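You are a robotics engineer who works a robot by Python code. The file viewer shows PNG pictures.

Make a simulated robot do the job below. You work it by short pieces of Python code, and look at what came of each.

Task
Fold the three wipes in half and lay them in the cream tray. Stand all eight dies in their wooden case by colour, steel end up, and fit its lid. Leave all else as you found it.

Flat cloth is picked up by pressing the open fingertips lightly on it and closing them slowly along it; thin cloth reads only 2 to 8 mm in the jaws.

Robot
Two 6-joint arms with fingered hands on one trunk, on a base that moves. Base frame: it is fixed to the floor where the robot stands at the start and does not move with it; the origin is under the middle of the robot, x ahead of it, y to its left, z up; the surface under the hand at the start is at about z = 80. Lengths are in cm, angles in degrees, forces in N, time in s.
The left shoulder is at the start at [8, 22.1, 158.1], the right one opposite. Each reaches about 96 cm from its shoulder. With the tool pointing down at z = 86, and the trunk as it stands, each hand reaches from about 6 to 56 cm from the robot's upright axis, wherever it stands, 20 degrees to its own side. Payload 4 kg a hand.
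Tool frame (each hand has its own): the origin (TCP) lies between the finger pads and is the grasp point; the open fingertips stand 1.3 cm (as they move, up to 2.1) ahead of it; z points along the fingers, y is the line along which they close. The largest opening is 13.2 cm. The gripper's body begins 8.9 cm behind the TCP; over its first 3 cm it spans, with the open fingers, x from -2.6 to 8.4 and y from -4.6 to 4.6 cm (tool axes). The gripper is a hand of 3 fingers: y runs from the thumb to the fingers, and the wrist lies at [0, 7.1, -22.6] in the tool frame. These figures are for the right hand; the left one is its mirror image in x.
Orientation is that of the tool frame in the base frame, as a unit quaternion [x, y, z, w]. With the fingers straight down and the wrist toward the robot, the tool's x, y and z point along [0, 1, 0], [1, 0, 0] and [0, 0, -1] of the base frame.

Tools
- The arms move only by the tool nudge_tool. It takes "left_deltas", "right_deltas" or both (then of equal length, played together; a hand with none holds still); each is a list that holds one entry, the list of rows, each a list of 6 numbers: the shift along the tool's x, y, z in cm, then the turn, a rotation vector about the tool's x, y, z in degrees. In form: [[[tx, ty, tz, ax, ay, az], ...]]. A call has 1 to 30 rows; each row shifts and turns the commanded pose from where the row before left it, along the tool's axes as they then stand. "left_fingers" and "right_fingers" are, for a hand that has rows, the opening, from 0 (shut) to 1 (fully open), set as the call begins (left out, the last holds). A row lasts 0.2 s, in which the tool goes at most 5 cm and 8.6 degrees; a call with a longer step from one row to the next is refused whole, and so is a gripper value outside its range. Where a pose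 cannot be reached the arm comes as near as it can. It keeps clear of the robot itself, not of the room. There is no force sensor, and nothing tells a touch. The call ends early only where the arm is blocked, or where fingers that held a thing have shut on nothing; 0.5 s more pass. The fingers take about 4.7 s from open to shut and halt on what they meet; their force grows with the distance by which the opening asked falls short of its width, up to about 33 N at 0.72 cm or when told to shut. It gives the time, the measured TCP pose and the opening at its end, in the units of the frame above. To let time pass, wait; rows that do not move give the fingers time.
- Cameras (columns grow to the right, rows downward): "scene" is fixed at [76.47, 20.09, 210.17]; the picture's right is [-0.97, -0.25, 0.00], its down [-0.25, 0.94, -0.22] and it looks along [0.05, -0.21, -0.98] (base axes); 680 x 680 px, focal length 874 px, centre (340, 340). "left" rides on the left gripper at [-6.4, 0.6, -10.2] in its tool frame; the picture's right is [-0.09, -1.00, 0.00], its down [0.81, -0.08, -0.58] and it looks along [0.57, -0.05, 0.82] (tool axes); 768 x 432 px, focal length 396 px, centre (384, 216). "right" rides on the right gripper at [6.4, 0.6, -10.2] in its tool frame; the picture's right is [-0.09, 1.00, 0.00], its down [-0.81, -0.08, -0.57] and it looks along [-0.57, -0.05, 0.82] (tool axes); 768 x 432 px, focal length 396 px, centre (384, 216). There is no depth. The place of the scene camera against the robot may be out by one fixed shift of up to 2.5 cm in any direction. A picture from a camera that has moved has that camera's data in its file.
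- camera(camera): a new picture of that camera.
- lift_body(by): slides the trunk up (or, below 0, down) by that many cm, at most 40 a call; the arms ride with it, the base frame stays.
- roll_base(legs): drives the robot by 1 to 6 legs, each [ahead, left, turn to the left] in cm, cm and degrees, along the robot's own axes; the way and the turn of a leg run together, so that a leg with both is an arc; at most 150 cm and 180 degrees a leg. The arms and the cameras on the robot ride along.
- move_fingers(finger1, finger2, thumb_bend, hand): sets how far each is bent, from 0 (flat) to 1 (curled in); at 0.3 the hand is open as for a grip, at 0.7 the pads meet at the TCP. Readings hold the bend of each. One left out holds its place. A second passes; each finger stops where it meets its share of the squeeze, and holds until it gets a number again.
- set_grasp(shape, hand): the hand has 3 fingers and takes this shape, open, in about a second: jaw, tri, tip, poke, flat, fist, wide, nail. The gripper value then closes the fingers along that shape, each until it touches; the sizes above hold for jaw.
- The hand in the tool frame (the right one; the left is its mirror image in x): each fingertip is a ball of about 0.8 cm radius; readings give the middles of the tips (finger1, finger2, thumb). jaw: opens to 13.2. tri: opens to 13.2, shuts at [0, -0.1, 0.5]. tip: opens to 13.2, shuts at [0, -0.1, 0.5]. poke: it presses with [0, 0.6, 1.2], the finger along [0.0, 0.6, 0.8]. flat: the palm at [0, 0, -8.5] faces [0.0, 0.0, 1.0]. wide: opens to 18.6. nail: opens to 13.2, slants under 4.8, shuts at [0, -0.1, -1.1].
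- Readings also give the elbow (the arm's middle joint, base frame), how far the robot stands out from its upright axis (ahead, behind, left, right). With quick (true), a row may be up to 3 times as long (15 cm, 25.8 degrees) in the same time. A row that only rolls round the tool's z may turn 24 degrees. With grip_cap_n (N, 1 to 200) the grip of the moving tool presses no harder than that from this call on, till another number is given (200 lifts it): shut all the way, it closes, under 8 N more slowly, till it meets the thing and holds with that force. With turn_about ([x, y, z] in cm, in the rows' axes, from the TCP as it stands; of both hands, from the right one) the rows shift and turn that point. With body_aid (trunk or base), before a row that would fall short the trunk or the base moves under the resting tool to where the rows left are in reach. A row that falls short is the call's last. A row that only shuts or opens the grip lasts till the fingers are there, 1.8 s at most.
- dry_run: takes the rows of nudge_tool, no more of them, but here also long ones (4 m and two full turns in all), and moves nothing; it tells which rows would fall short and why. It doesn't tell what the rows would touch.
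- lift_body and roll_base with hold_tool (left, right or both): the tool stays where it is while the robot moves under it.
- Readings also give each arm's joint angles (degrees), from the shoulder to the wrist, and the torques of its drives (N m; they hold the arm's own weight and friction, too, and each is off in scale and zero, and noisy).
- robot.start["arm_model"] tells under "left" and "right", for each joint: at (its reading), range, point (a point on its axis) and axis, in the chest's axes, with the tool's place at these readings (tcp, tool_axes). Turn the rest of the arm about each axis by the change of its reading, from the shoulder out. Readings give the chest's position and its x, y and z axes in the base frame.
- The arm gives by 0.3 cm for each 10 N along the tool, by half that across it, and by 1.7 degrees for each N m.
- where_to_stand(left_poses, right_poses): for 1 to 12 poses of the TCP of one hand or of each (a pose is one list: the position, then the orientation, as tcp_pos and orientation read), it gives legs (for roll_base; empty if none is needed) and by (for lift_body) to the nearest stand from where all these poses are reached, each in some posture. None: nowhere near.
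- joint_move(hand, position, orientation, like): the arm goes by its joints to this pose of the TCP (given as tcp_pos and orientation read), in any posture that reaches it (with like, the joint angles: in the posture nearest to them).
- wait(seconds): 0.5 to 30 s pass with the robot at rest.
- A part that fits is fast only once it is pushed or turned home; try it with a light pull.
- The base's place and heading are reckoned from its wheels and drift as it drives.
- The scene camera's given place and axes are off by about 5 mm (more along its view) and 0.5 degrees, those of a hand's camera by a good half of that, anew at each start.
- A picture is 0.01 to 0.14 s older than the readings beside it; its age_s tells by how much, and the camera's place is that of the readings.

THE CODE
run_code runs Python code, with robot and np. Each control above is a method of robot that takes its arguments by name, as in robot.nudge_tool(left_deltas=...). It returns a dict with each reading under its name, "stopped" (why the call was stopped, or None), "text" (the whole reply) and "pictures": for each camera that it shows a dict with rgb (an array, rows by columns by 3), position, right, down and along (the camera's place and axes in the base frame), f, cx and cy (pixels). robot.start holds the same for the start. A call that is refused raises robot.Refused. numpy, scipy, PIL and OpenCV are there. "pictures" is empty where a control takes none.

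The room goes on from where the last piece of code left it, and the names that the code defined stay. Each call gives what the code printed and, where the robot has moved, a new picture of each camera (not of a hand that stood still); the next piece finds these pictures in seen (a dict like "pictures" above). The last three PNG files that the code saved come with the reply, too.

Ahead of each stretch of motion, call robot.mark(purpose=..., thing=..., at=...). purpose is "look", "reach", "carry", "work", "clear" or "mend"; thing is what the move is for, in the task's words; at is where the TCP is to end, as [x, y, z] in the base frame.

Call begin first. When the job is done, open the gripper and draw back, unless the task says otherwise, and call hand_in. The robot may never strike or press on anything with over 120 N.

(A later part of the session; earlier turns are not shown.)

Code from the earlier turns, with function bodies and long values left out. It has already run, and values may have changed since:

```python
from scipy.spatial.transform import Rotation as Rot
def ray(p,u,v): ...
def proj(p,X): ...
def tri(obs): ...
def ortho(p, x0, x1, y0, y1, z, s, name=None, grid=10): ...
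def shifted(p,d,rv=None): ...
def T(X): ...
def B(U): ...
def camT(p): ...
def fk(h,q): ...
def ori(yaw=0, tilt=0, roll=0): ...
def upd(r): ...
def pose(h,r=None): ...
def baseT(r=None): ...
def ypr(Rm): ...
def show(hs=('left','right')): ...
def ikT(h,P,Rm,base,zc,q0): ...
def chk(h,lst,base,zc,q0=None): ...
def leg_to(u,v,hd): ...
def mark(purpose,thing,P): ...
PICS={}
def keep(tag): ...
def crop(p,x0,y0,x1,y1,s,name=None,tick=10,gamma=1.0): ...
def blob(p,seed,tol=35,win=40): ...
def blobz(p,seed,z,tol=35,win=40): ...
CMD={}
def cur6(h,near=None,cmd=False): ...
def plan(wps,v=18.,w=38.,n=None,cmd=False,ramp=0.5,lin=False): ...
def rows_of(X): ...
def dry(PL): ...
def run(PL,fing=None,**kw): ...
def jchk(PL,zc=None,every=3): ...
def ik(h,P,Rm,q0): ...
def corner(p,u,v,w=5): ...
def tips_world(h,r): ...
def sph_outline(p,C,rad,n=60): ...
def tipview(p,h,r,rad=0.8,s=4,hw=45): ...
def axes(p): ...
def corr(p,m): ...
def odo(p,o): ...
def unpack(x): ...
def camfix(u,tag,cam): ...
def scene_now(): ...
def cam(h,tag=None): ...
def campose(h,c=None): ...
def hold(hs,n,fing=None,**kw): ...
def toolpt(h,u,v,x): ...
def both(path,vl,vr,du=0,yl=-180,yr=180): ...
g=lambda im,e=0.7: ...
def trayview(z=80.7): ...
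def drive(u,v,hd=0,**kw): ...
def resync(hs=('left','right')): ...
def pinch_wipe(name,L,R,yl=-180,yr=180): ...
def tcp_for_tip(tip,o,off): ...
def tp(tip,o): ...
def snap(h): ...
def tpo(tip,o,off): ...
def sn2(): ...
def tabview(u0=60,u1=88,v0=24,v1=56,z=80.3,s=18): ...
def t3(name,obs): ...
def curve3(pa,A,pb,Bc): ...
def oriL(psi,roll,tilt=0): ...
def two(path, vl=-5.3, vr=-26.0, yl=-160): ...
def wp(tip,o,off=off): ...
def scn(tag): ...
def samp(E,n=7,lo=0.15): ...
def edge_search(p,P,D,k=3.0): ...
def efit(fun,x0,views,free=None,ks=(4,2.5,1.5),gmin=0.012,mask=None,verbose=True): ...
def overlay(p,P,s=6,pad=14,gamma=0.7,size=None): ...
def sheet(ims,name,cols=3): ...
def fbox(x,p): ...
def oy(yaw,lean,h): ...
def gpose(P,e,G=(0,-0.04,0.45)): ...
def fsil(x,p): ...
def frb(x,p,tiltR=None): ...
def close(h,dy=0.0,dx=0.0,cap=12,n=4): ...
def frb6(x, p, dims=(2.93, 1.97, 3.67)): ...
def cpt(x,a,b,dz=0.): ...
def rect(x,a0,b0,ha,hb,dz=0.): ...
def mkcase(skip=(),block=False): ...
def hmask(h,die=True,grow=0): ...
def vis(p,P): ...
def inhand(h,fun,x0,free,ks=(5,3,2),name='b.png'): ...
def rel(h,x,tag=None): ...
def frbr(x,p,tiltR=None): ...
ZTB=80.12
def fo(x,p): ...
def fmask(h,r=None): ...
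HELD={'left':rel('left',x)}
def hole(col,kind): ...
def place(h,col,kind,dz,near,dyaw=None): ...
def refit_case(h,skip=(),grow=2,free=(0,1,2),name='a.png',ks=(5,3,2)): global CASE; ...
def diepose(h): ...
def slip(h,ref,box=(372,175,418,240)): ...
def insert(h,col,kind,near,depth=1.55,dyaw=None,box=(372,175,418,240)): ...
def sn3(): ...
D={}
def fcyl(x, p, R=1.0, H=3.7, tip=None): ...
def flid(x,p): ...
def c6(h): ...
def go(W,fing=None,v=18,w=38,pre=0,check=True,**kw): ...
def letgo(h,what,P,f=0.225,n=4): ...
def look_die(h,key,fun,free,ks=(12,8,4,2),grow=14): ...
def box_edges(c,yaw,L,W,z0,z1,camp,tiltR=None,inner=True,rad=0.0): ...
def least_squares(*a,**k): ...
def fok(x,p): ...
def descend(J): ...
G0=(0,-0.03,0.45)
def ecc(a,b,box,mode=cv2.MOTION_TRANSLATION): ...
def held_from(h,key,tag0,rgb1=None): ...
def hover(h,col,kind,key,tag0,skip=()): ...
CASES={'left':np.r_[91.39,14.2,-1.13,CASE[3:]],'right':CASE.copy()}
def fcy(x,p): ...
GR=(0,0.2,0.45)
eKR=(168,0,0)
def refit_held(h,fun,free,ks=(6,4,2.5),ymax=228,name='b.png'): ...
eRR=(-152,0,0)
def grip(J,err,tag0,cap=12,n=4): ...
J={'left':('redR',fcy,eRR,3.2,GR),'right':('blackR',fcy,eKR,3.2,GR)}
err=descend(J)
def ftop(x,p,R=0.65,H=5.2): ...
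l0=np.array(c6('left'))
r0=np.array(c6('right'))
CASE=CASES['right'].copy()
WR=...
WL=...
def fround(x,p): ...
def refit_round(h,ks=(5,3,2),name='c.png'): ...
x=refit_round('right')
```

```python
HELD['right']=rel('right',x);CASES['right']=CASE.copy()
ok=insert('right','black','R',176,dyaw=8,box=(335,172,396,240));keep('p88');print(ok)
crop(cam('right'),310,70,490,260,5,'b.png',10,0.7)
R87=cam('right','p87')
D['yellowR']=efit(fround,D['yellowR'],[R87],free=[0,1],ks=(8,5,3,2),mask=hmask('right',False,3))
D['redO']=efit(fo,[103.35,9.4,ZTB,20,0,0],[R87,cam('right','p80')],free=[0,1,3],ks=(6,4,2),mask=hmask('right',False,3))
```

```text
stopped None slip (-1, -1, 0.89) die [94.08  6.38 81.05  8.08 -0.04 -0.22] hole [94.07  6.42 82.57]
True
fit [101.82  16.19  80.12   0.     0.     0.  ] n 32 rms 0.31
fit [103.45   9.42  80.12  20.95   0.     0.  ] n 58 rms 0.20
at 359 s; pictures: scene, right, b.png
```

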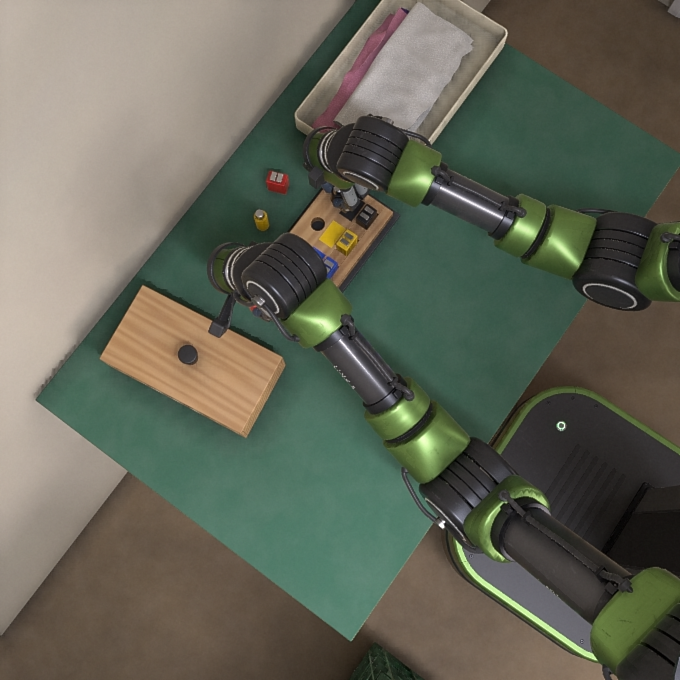

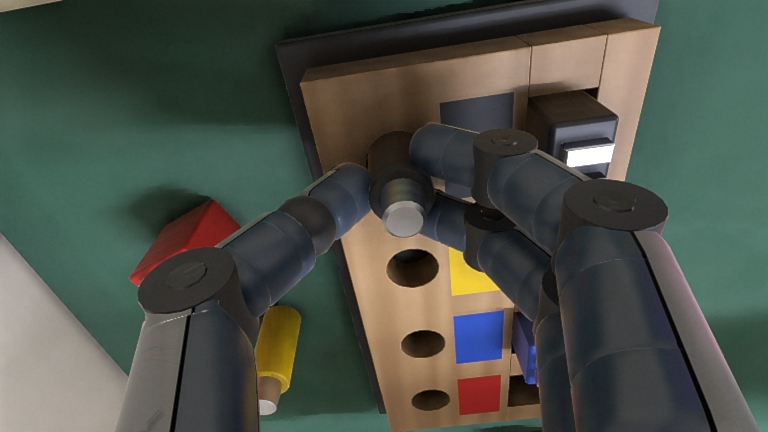

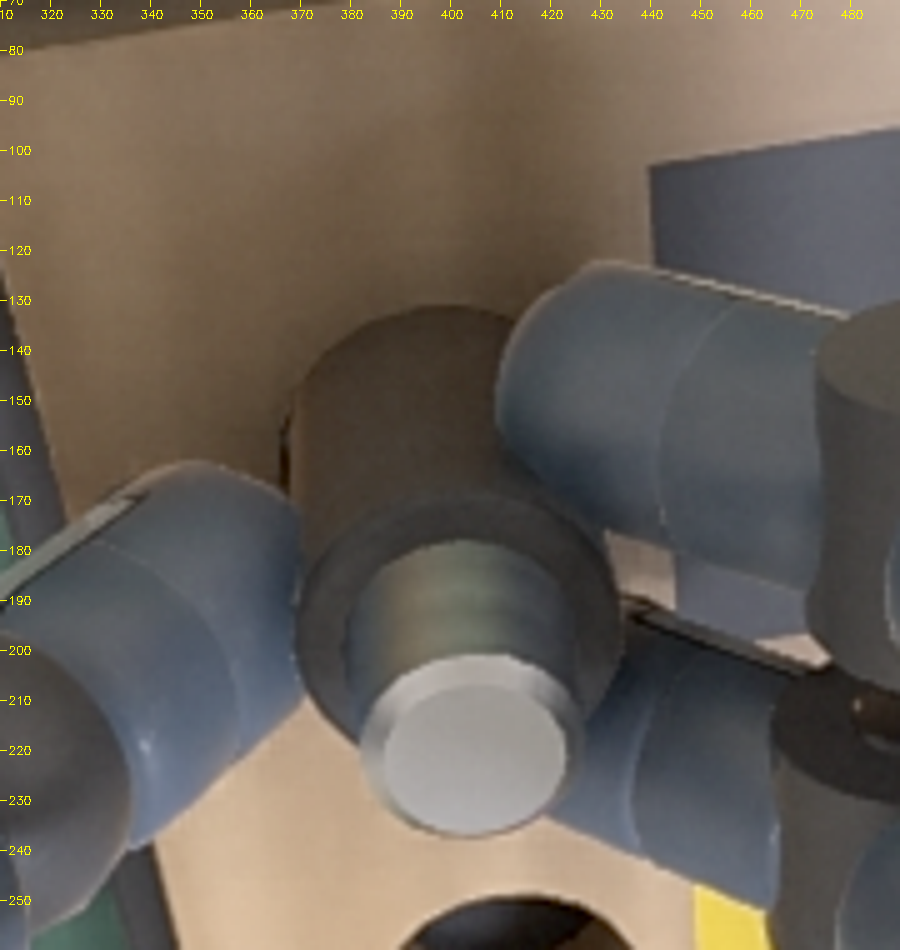

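```python
resync();l0=c6('left');r0=np.array(c6('right'));CASE=CASES['left'].copy()
letgo('right','black round die',r0[:3]+[0,0,4.5],f=0.215,n=5)
WR=[tuple(r0+[0,0,3.2,0,0,0]),tuple(r0+[0.5,-0.8,5,0,1,1]),tuple(r0+[1.5,-1.5,5.8,0,2,3])]
WL=[tuple(np.array(l0)+[0.3,-1.5,-0.3,-1,0,0]),place('left','red','R',2.8,-178,-25),place('left','red','R',0.6,-178,-25)]
print(np.round(WL,1))
mark('carry','red round die',np.array(WL[-1][:3])-[0,0,2.1])
r=go({'left':WL,'right':WR},v=9,w=30);show()
snap('right');snap('left');snap('scene');keep('p89');resync()
hover('left','red','R','redR',None,skip=('yellowO','blackO','blueO','blackR'))
x=refit_round('left');print(x[:2]-hole('red','R')[:2])
```

```text
[[  93.3   27.    92.  -174.    -0.1    0. ]
 [  94.7   22.    89.1 -176.8   -1.5   -0.3]
 [  94.7   22.    86.9 -176.8   -1.5   -0.3]]
t 364.3 base [24.1  16.92 -0.19] chest z 134.07 out [78.0, 29.0, 31.0, 30.0]
left [94.71 22.15 86.89] yaw/tilt/roll [-176.99   -1.46   -0.55] w 0.9 q [-17.1, 34.3, 0.0, 69.8, -13.2, -67.5, -158.6] 
    tips [[-1.16, 1.39, 0.49], [1.21, 1.34, 0.49], [-0.02, -1.33, 0.29]] bend [0.66, 0.67, 0.68] tq [1.17, 25.4, -0.08, 5.11, -0.16, 0.3, 0.02]
right [95.83  4.92 90.58] yaw/tilt/roll [176.08   0.18   3.3 ] w 2.66 q [-9.2, 33.2, 0.0, 77.6, -6.2, -71.1, -165.8] 
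    tips [[1.13, 2.26, 0.57], [-1.26, 2.15, 0.55], [0.0, -2.46, 0.44]] bend [0.61, 0.61, 0.62] tq [0.74, 18.24, -0.66, 5.93, -0.19, 0.55, -0.1]
fit [91.43 14.19 -1.14 82.57  5.2   2.8   5.5  10.98] n 120 rms 0.35
since closing: None
die [ 94.39  22.05  83.15 -25.15  -0.13  -0.06] hole [94.38 21.93 82.57] err [0.   0.12]
fit [ 94.41  22.07  83.16 -25.15   0.39  -0.03] n 31 rms 0.27
[0.03 0.13]
at 364 s; pictures: scene, right, left, a.png, b.png, c.png
```

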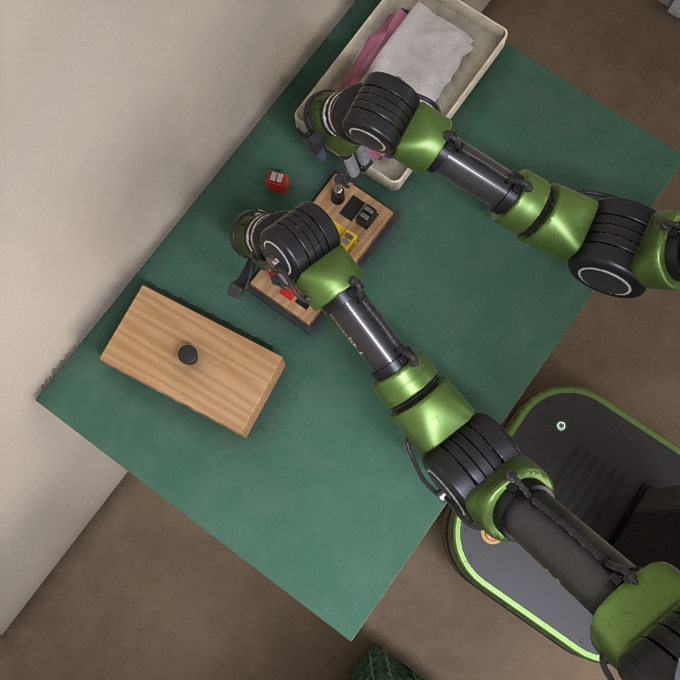

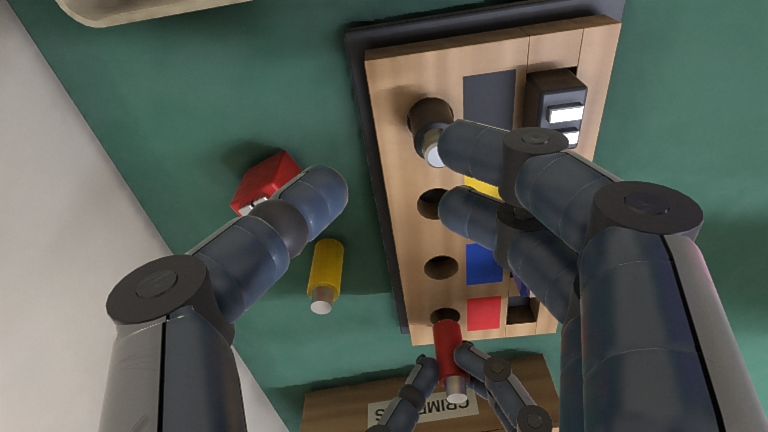

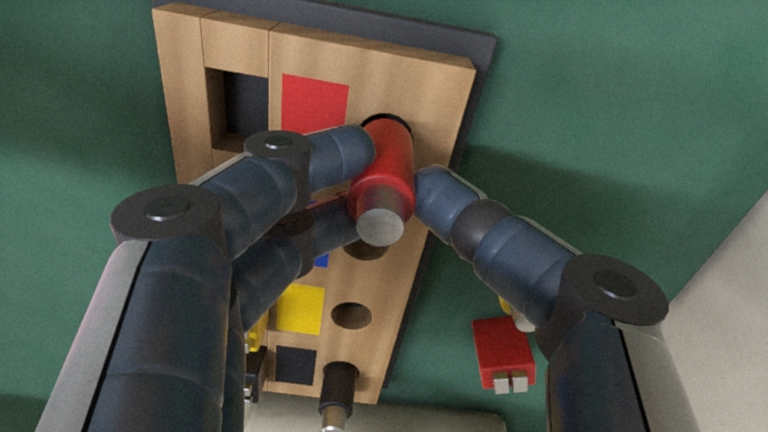

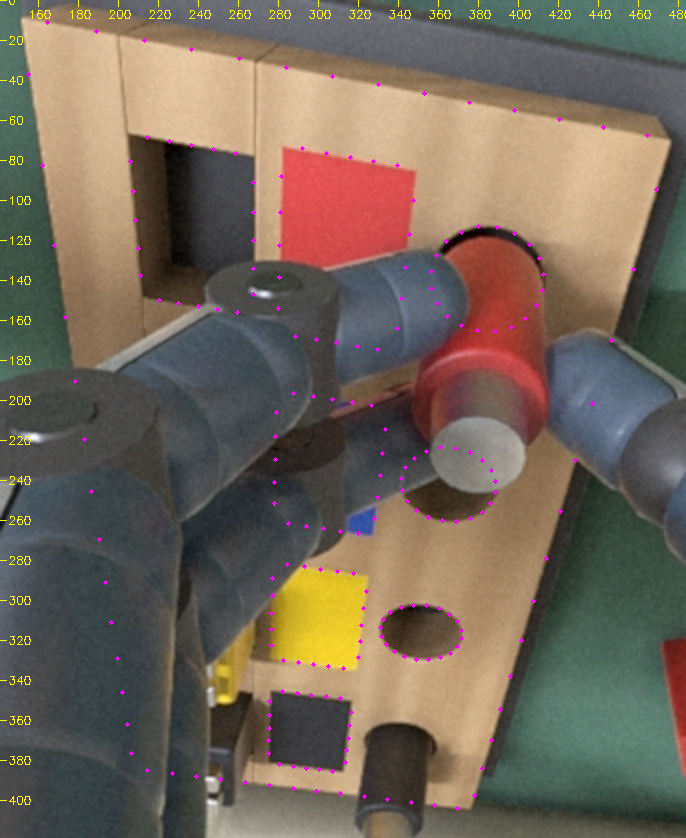

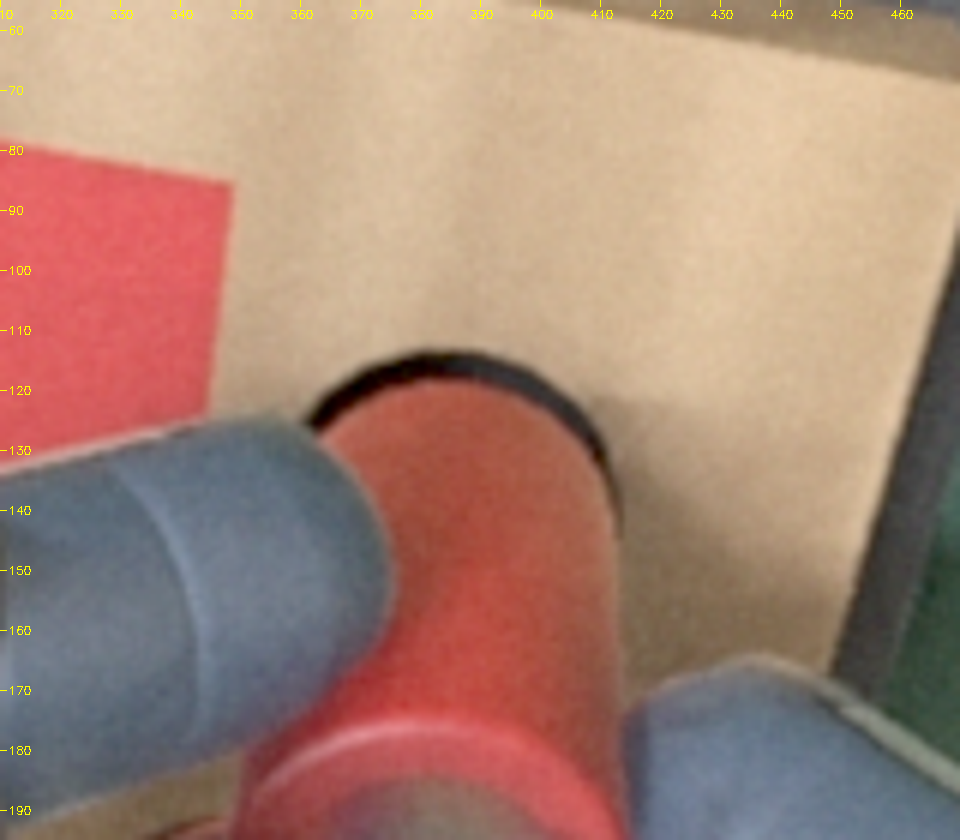

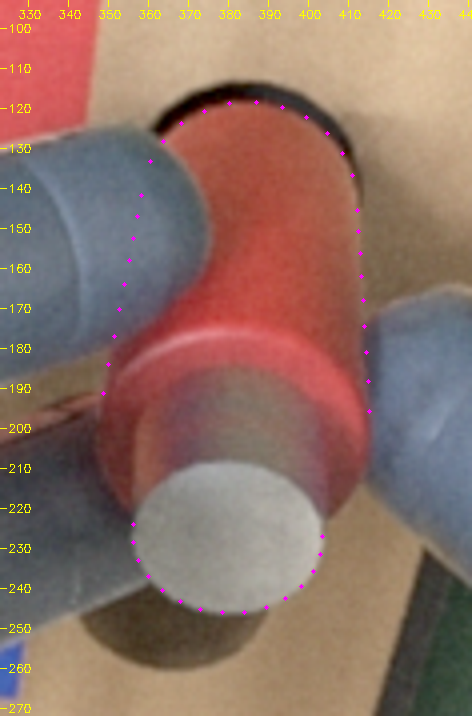

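```python
HELD['left']=rel('left',x);CASES['left']=CASE.copy()
ok=insert('left','red','R',-178,dyaw=-25,box=(347,176,415,248));keep('p90');print(ok)
crop(cam('left'),290,70,470,260,5,'b.png',10,0.8)
```

```text
stopped None slip (0, 0, 0.92) die [ 94.34  21.98  81.04 -25.14   0.41  -0.01] hole [94.38 21.93 82.57]
True
at 366 s; pictures: scene, left, b.png
```

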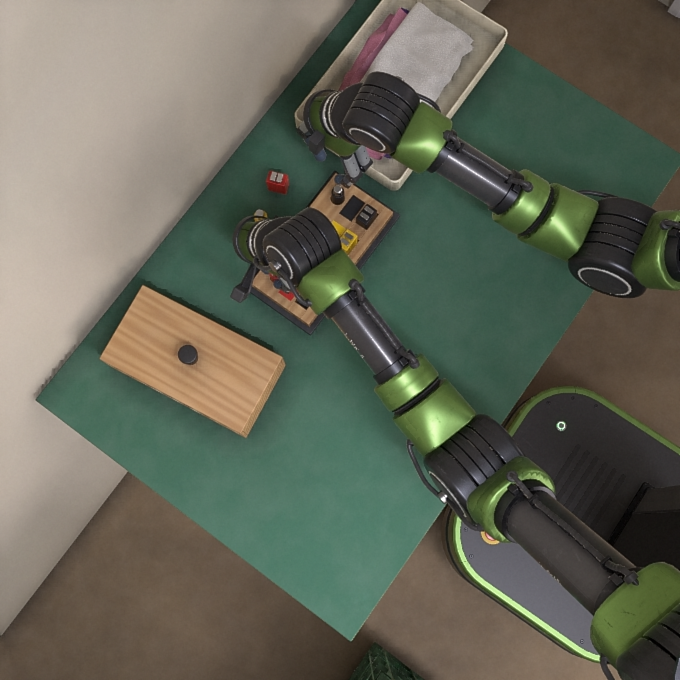

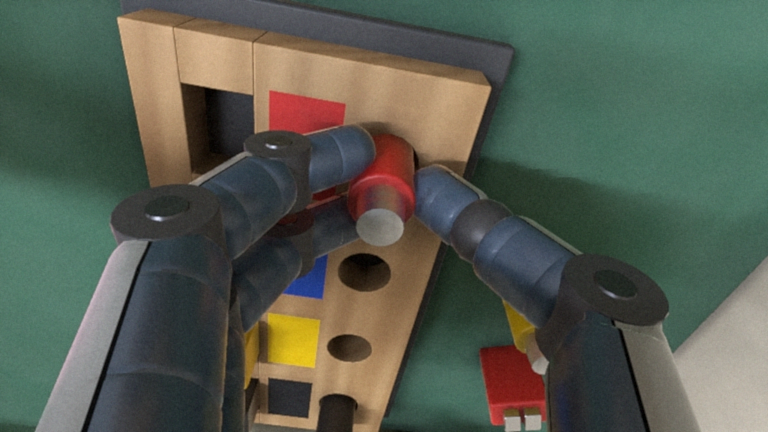

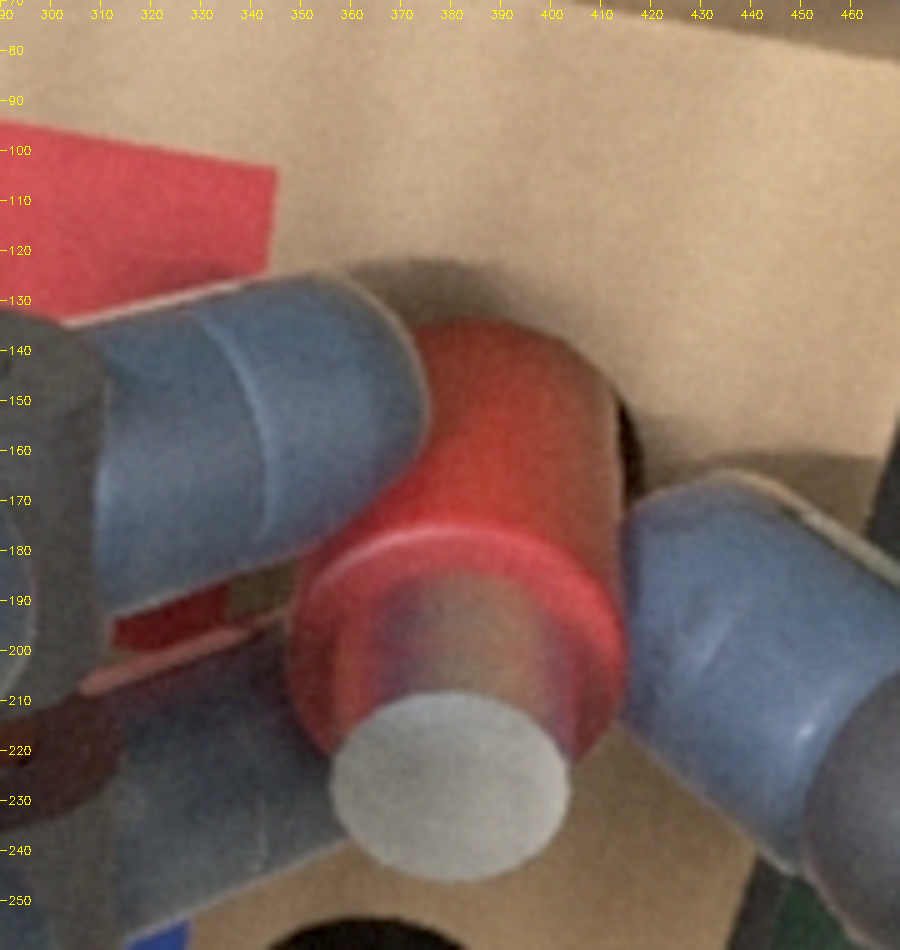

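```python
resync();l0=np.array(c6('left'));r0=c6('right')
letgo('left','red round die',l0[:3]+[0,0,4.3],f=0.215,n=5)
D['blueR']=np.array([58.2,30.3,ZTB,0,0,0]);eBR=(-170,0,0);eYR=(178,0,0);xy_=D['yellowR']
WL=[tuple(l0+[0,0,4.0,0,0.5,0]),(88,23.3,90.4,-176,0,0),(68,28.5,89.8,-172,0,0),gpose((58.2,30.3,87.2),eBR,GR)]
WR=[r0,r0,(100.5,13.5,90,177.5,0,0.5),gpose((xy_[0],xy_[1],87.2),eYR,GR)]
mark('reach','blue and yellow round dies',(58.2,30.3,83.8))
r=go({'left':WL,'right':WR},v=18,w=36);show()
snap('right');snap('left');snap('scene');keep('p91');resync()
sheet([look_die('left','blueR',fround,[0,1]),look_die('right','yellowR',fround,[0,1],ks=(8,4,2))],'a.png')
```

```text
t 372.1 base [24.1  16.92 -0.19] chest z 134.07 out [84.0, 29.0, 34.0, 31.0]
left [58.39 30.23 87.57] yaw/tilt/roll [-169.89   -0.43   -0.28] w 2.78 q [-27.7, -21.7, 0.0, 139.2, -23.1, -84.6, -146.7] 
    tips [[-1.21, 2.33, 0.63], [1.24, 2.2, 0.5], [0.05, -2.24, 0.37]] bend [0.61, 0.61, 0.61] tq [1.18, -0.01, -0.02, 4.03, -0.35, 0.23, 0.02]
right [102.02  16.33  87.62] yaw/tilt/roll [177.98  -0.11  -0.35] w 2.66 q [-19.1, 52.7, 0.0, 36.9, -17.1, -52.8, -153.2] 
    tips [[1.13, 2.26, 0.57], [-1.26, 2.15, 0.55], [0.0, -2.46, 0.44]] bend [0.61, 0.61, 0.62] tq [0.8, 22.81, -0.9, 5.99, -0.26, 0.42, -0.11]
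fit [58.49 29.93 80.12  0.    0.    0.  ] n 44 rms 0.33
fit [101.76  16.05  80.12   0.     0.     0.  ] n 42 rms 0.35
at 372 s; pictures: scene, right, left, a.png
```

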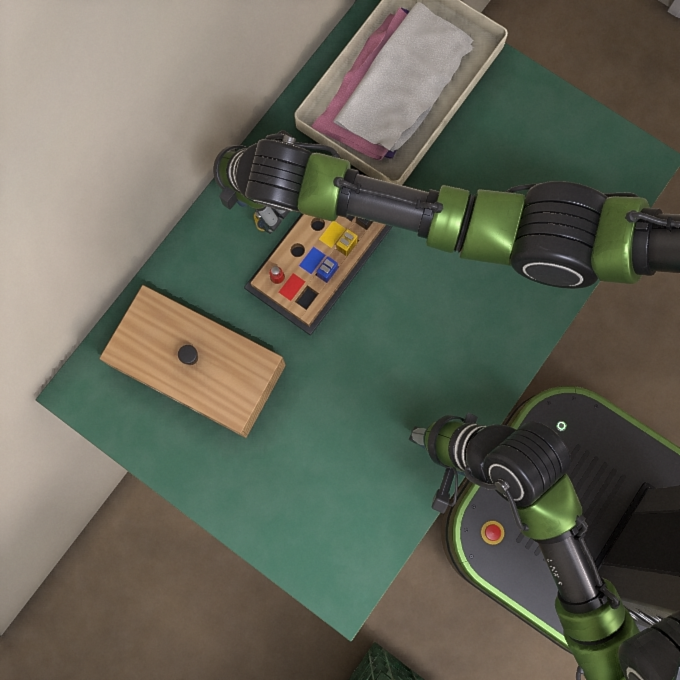

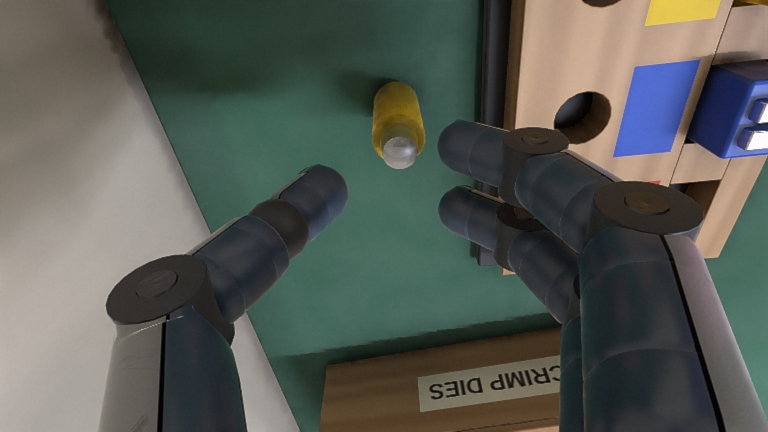

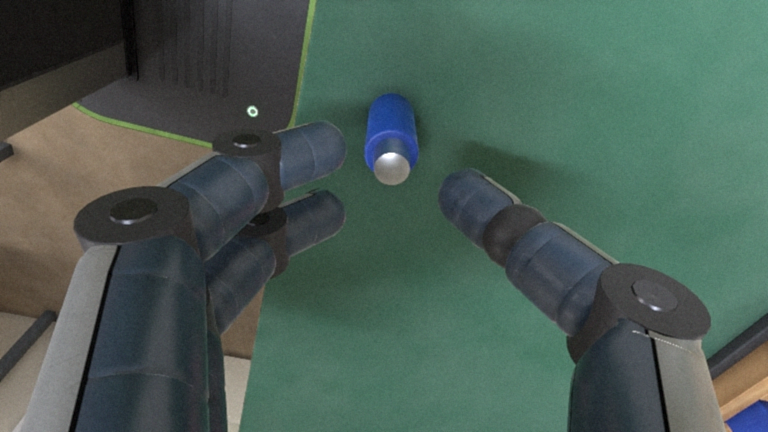

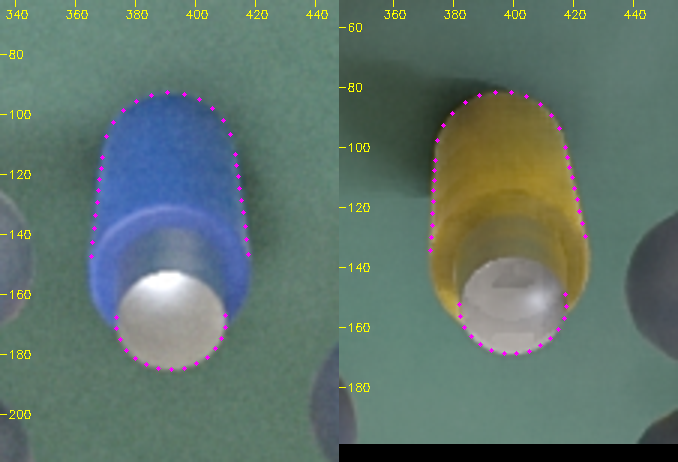

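```python
print(D, G0, GR)
print(c6('left'), c6('right'))
```

```text
{'blackO': array([75.87, -2.35, 80.12, -5.32,  0.  ,  0.  ]), 'redO': array([103.45,   9.42,  80.12,  20.95,   0.  ,   0.  ]), 'blueO': array([ 90.12,  53.81,  80.12, -22.28,   0.  ,   0.  ]), 'yellowR': array([101.76,  16.05,  80.12,   0.  ,   0.  ,   0.  ]), 'yellowO': array([ 82.78,  -2.17,  80.12, 104.5 ,   0.  ,   0.  ]), 'redR': array([99.97, 53.27, 80.12,  0.  ,  0.  ,  0.  ]), 'blackR': array([67.74, -1.71, 80.12,  0.  ,  0.  ,  0.  ]), 'blueR': array([58.49, 29.93, 80.12,  0.  ,  0.  ,  0.  ])} (0, -0.03, 0.45) (0, 0.2, 0.45)
(np.float64(58.384034509536725), np.float64(30.208948119897826), np.float64(87.59678877809436), np.float64(-169.83940739762627), np.float64(-0.3211268797134155), np.float64(-0.2421354310250476)) (np.float64(102.08061939500024), np.float64(16.228527843054756), np.float64(87.53805663075569), np.float64(178.0499213458766), np.float64(-0.09145536889222988), np.float64(-0.1860657414222072))
at 372 s; pictures: none, as the robot has not moved
```

```python
snap('left');snap('right')
ims=[overlay(cam(h),vis(cam(h),fcy(D[k],cam(h))[0]),size=560,pad=80) for h,k in (('left','blueR'),('right','yellowR'))]
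sheet(ims,'a.png')
from PIL import Image
Image.fromarray(np.hstack([seen['left']['rgb'],seen['right']['rgb']])).save('b.png')
Image.fromarray(seen['scene']['rgb']).save('c.png')
```

```text
at 372 s; pictures: a.png, b.png, c.png
```

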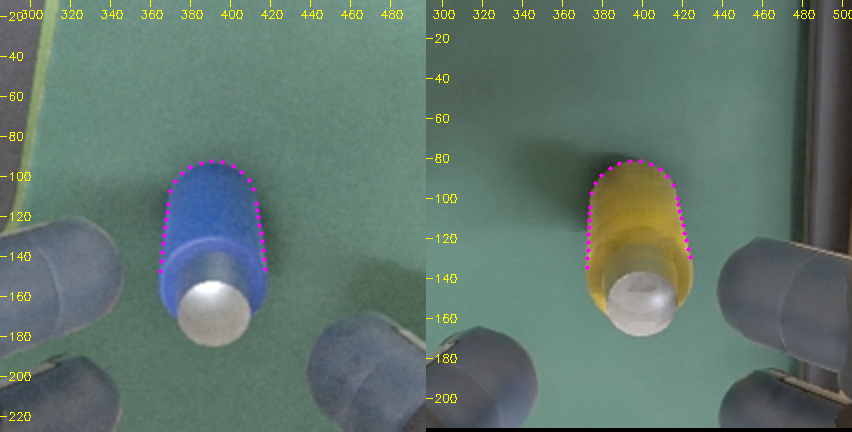

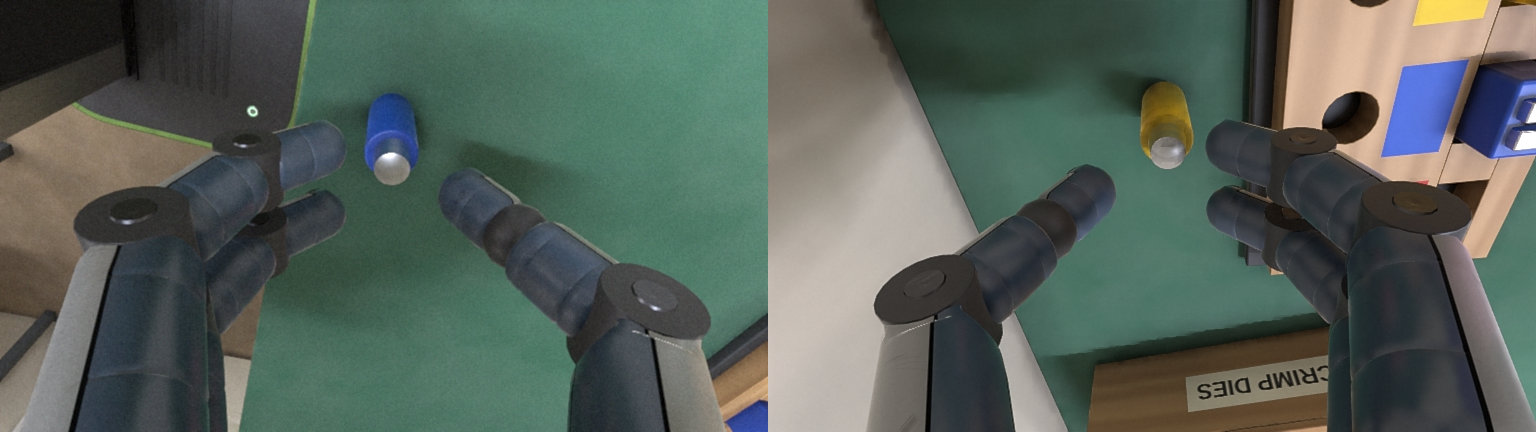

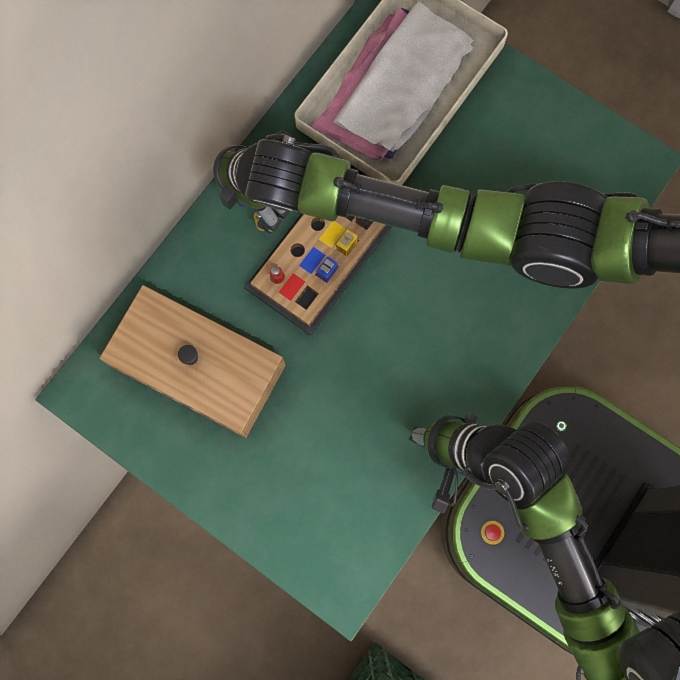

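```python
J={'left':('blueR',fcy,eBR,3.2,GR),'right':('yellowR',fcy,eYR,3.2,GR)}
mark('reach','blue and yellow round dies',(58.5,29.9,83.8))
err=descend(J);keep('p92')
```

```text
fit [58.48 29.91 80.12  0.    0.    0.  ] n 28 rms 0.42
left centring error [-0.06  0.03  0.04] tool [58.72 29.89 83.81] [-169.83    0.02    0.  ]
fit [101.76  16.05  80.12   0.     0.     0.  ] n 29 rms 0.36
right centring error [-0.04 -0.06  0.03] tool [101.9   16.01  83.8 ] [178.08  -0.06  -0.19]
at 375 s; pictures: scene, right, left, a.png
```

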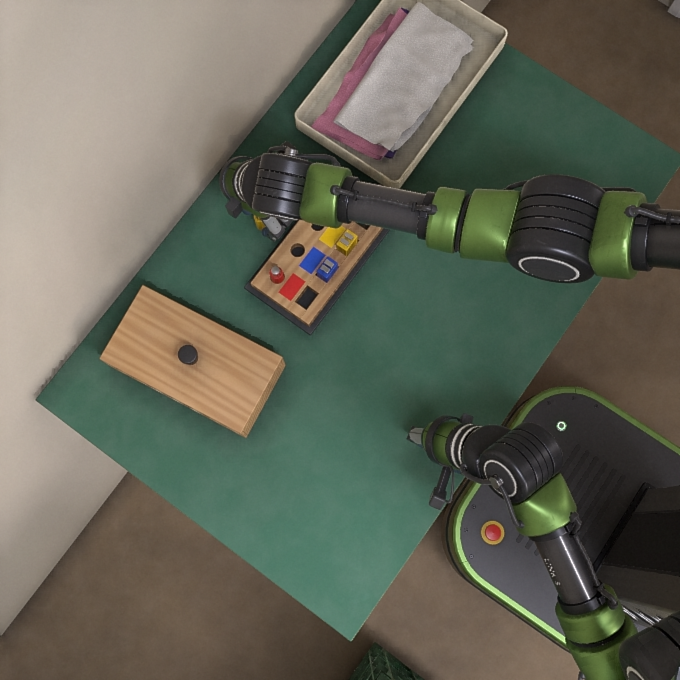

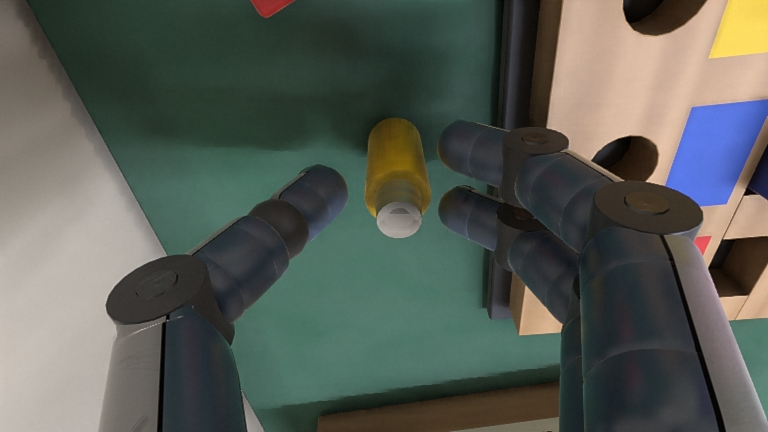

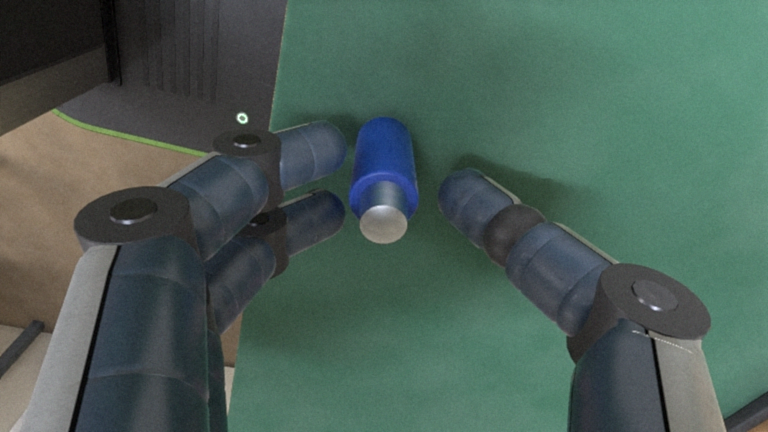

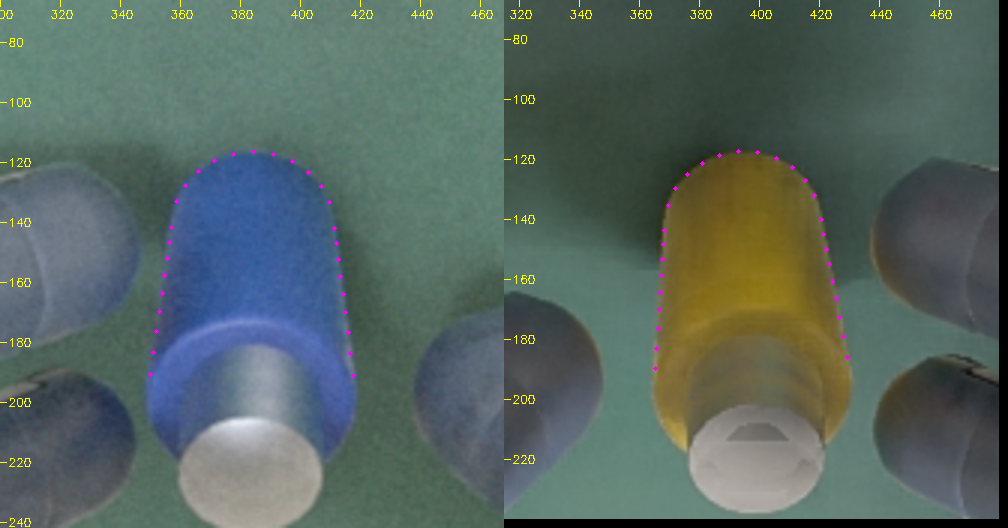

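```python
grip(J,err,'p92',cap=10);keep('p93')
CASE=CASES['right'].copy()
print(hole('yellow','R'),place('right','yellow','R',0.6,176,-2))
CASE=CASES['left'].copy()
print(hole('blue','R'),place('left','blue','R',0.6,-176,-7))
print(HELD)
```

```text
left width 1.12 [[-1.19, 1.25, 0.61], [1.25, 1.33, 0.49], [-0.03, -1.39, 0.4]]
left blueR foot px [14.43 -2.24] 0.611 top px [1.49 6.56] 0.0 0.973 | tilt [ 4.94 -4.37] dyaw 0.0 in tool [-0.2  -0.26  3.69]
right width 0.91 [[1.13, 1.29, 0.57], [-1.18, 1.25, 0.49], [-0.07, -1.52, 0.48]]
right yellowR foot px [-2.04  2.79] 0.919 top px [4.81 3.13] 0.0 0.959 | tilt [-0.34 -2.51] dyaw 0.0 in tool [-0.15  0.05  3.68]
[94.17 11.62 82.57] (np.float64(94.37252926337311), np.float64(11.455946797212547), np.float64(86.83764093284725), np.float64(176.0845383413038), np.float64(-2.5617796366755026), np.float64(0.23972623781603603))
[94.28 16.73 82.57] (np.float64(94.34574460466257), np.float64(16.806062047458713), np.float64(86.86938526588851), np.float64(-176.8267773078619), np.float64(-4.914504819674497), np.float64(-4.3715785024522615))
{'left': (array([-0.2 , -0.26,  3.69]), array([[ 0.18, -0.98,  0.07],
       [-0.98, -0.17,  0.09],
       [-0.08, -0.09, -0.99]])), 'right': (array([-0.15,  0.05,  3.68]), array([[-0.03, -1.  , -0.  ],
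       [-1.  ,  0.03,  0.04],
       [-0.04,  0.  , -1.  ]]))}
at 377 s; pictures: scene, right, left, b.png
```

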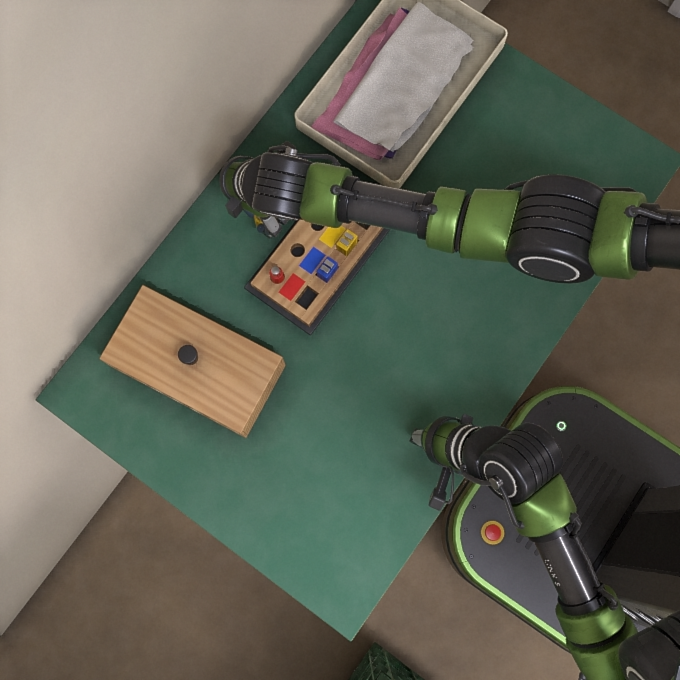

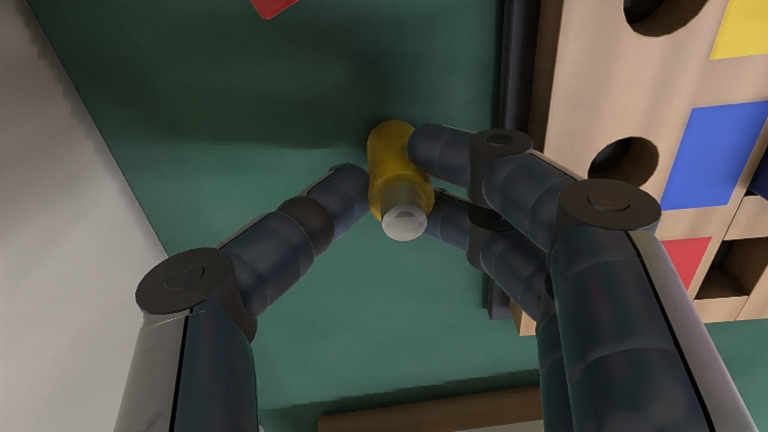

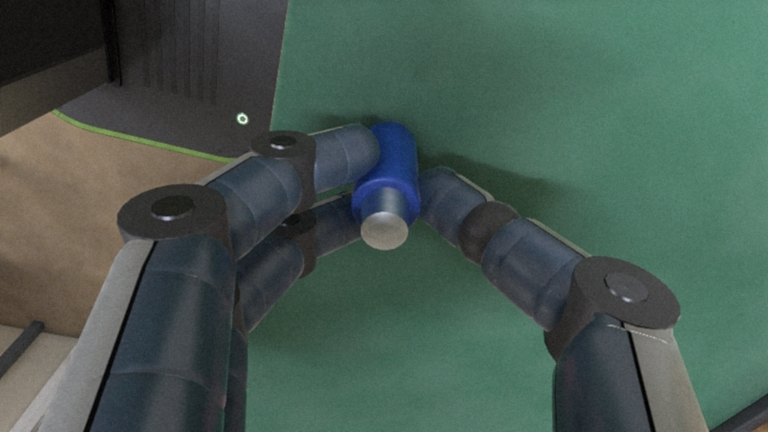

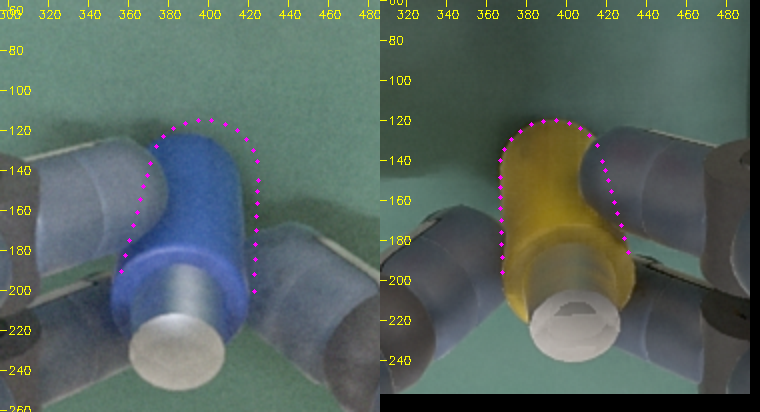

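```python
x0=D['blueR'].copy();HELD['left']=rel('left',x0)
x=refit_round('left',ks=(8,5,3,2),name='a.png');HELD['left']=rel('left',x)
x=refit_round('right',name='b.png');HELD['right']=rel('right',x)
print(HELD)
CASE=CASES['right'].copy()
print(hole('yellow','R'),np.array(place('right','yellow','R',0.6,176,-2)))
CASE=CASES['left'].copy()
print(hole('blue','R'),np.array(place('left','blue','R',0.6,-176,-7)))
```

```text
fit [58.67 29.88 80.12  0.    0.36 -1.89] n 30 rms 0.41
fit [101.84  16.1   80.11  -0.02  -0.87  -2.3 ] n 31 rms 0.19
{'left': (array([0.08, 0.03, 3.62]), array([[ 0.18, -0.98,  0.  ],
       [-0.98, -0.18,  0.03],
       [-0.03, -0.01, -1.  ]])), 'right': (array([-0.12,  0.07,  3.68]), array([[-0.03, -1.  , -0.01],
       [-1.  ,  0.03,  0.04],
       [-0.04,  0.01, -1.  ]]))}
[94.17 11.62 82.57] [ 94.38  11.45  86.84 176.08  -2.34   0.76]
[94.28 16.73 82.57] [  94.43   16.83   86.78 -176.83   -1.91   -0.12]
at 377 s; pictures: a.png, b.png
```

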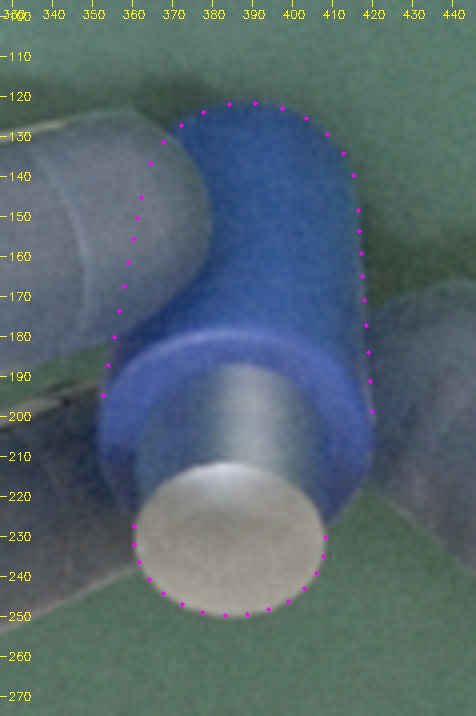

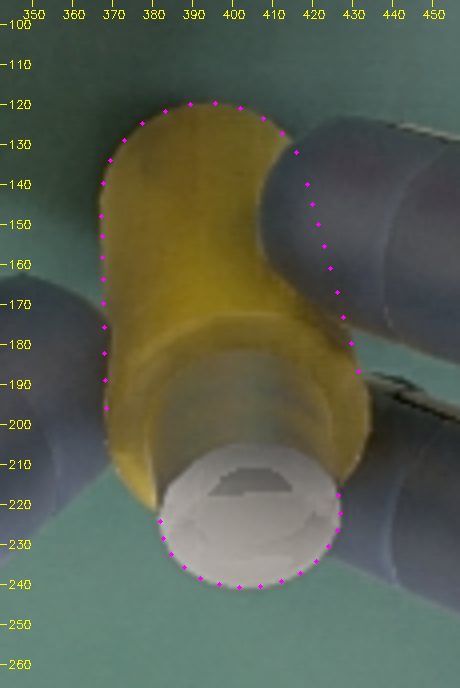

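```python
CASE=CASES['right'].copy();resync(('left','right'))
a=place('right','yellow','R',0.6,176,-2);b=place('right','yellow','R',2.2,176,-2)
cl=c6('left');cr=c6('right')
W={'right':[(cr[0],cr[1],86.3,178,0,0),(100.6,15.3,88.3,177.5,-1,0),(b[0]+0.8,b[1]+0.5,b[2])+tuple(b[3:]),a],
   'left':[(cl[0]+0.2,cl[1],86.0,-170,0,0),(62,30.3,88.3,-171,0,0),(69,30.5,90,-173,-1,0),(76,30.5,90.5,-175,-1.5,0)]}
mark('carry','yellow round die',a[:3])
r=go(W,v=12,w=30)
if r:
    print(r['stopped']);snap('right');snap('left');keep('p94');resync(('left','right'))
    hover('right','yellow','R','yellowR',None,skip=('yellowO','blackO','blueO','blackR','redR'))
    x=refit_round('right');print(x[:2]-hole('yellow','R')[:2])
```

```text
None
fit [91.43 14.27 -1.03 82.57  5.2   2.8   5.5  10.98] n 55 rms 0.34
since closing: None
die [94.22 11.74 83.21 -2.15  0.09 -0.32] hole [94.18 11.62 82.57] err [0.03 0.12]
fit [94.18 11.79 83.21 -2.15  0.77  0.3 ] n 29 rms 0.28
[-0.01  0.16]
at 380 s; pictures: scene, right, left, a.png, b.png, c.png
```

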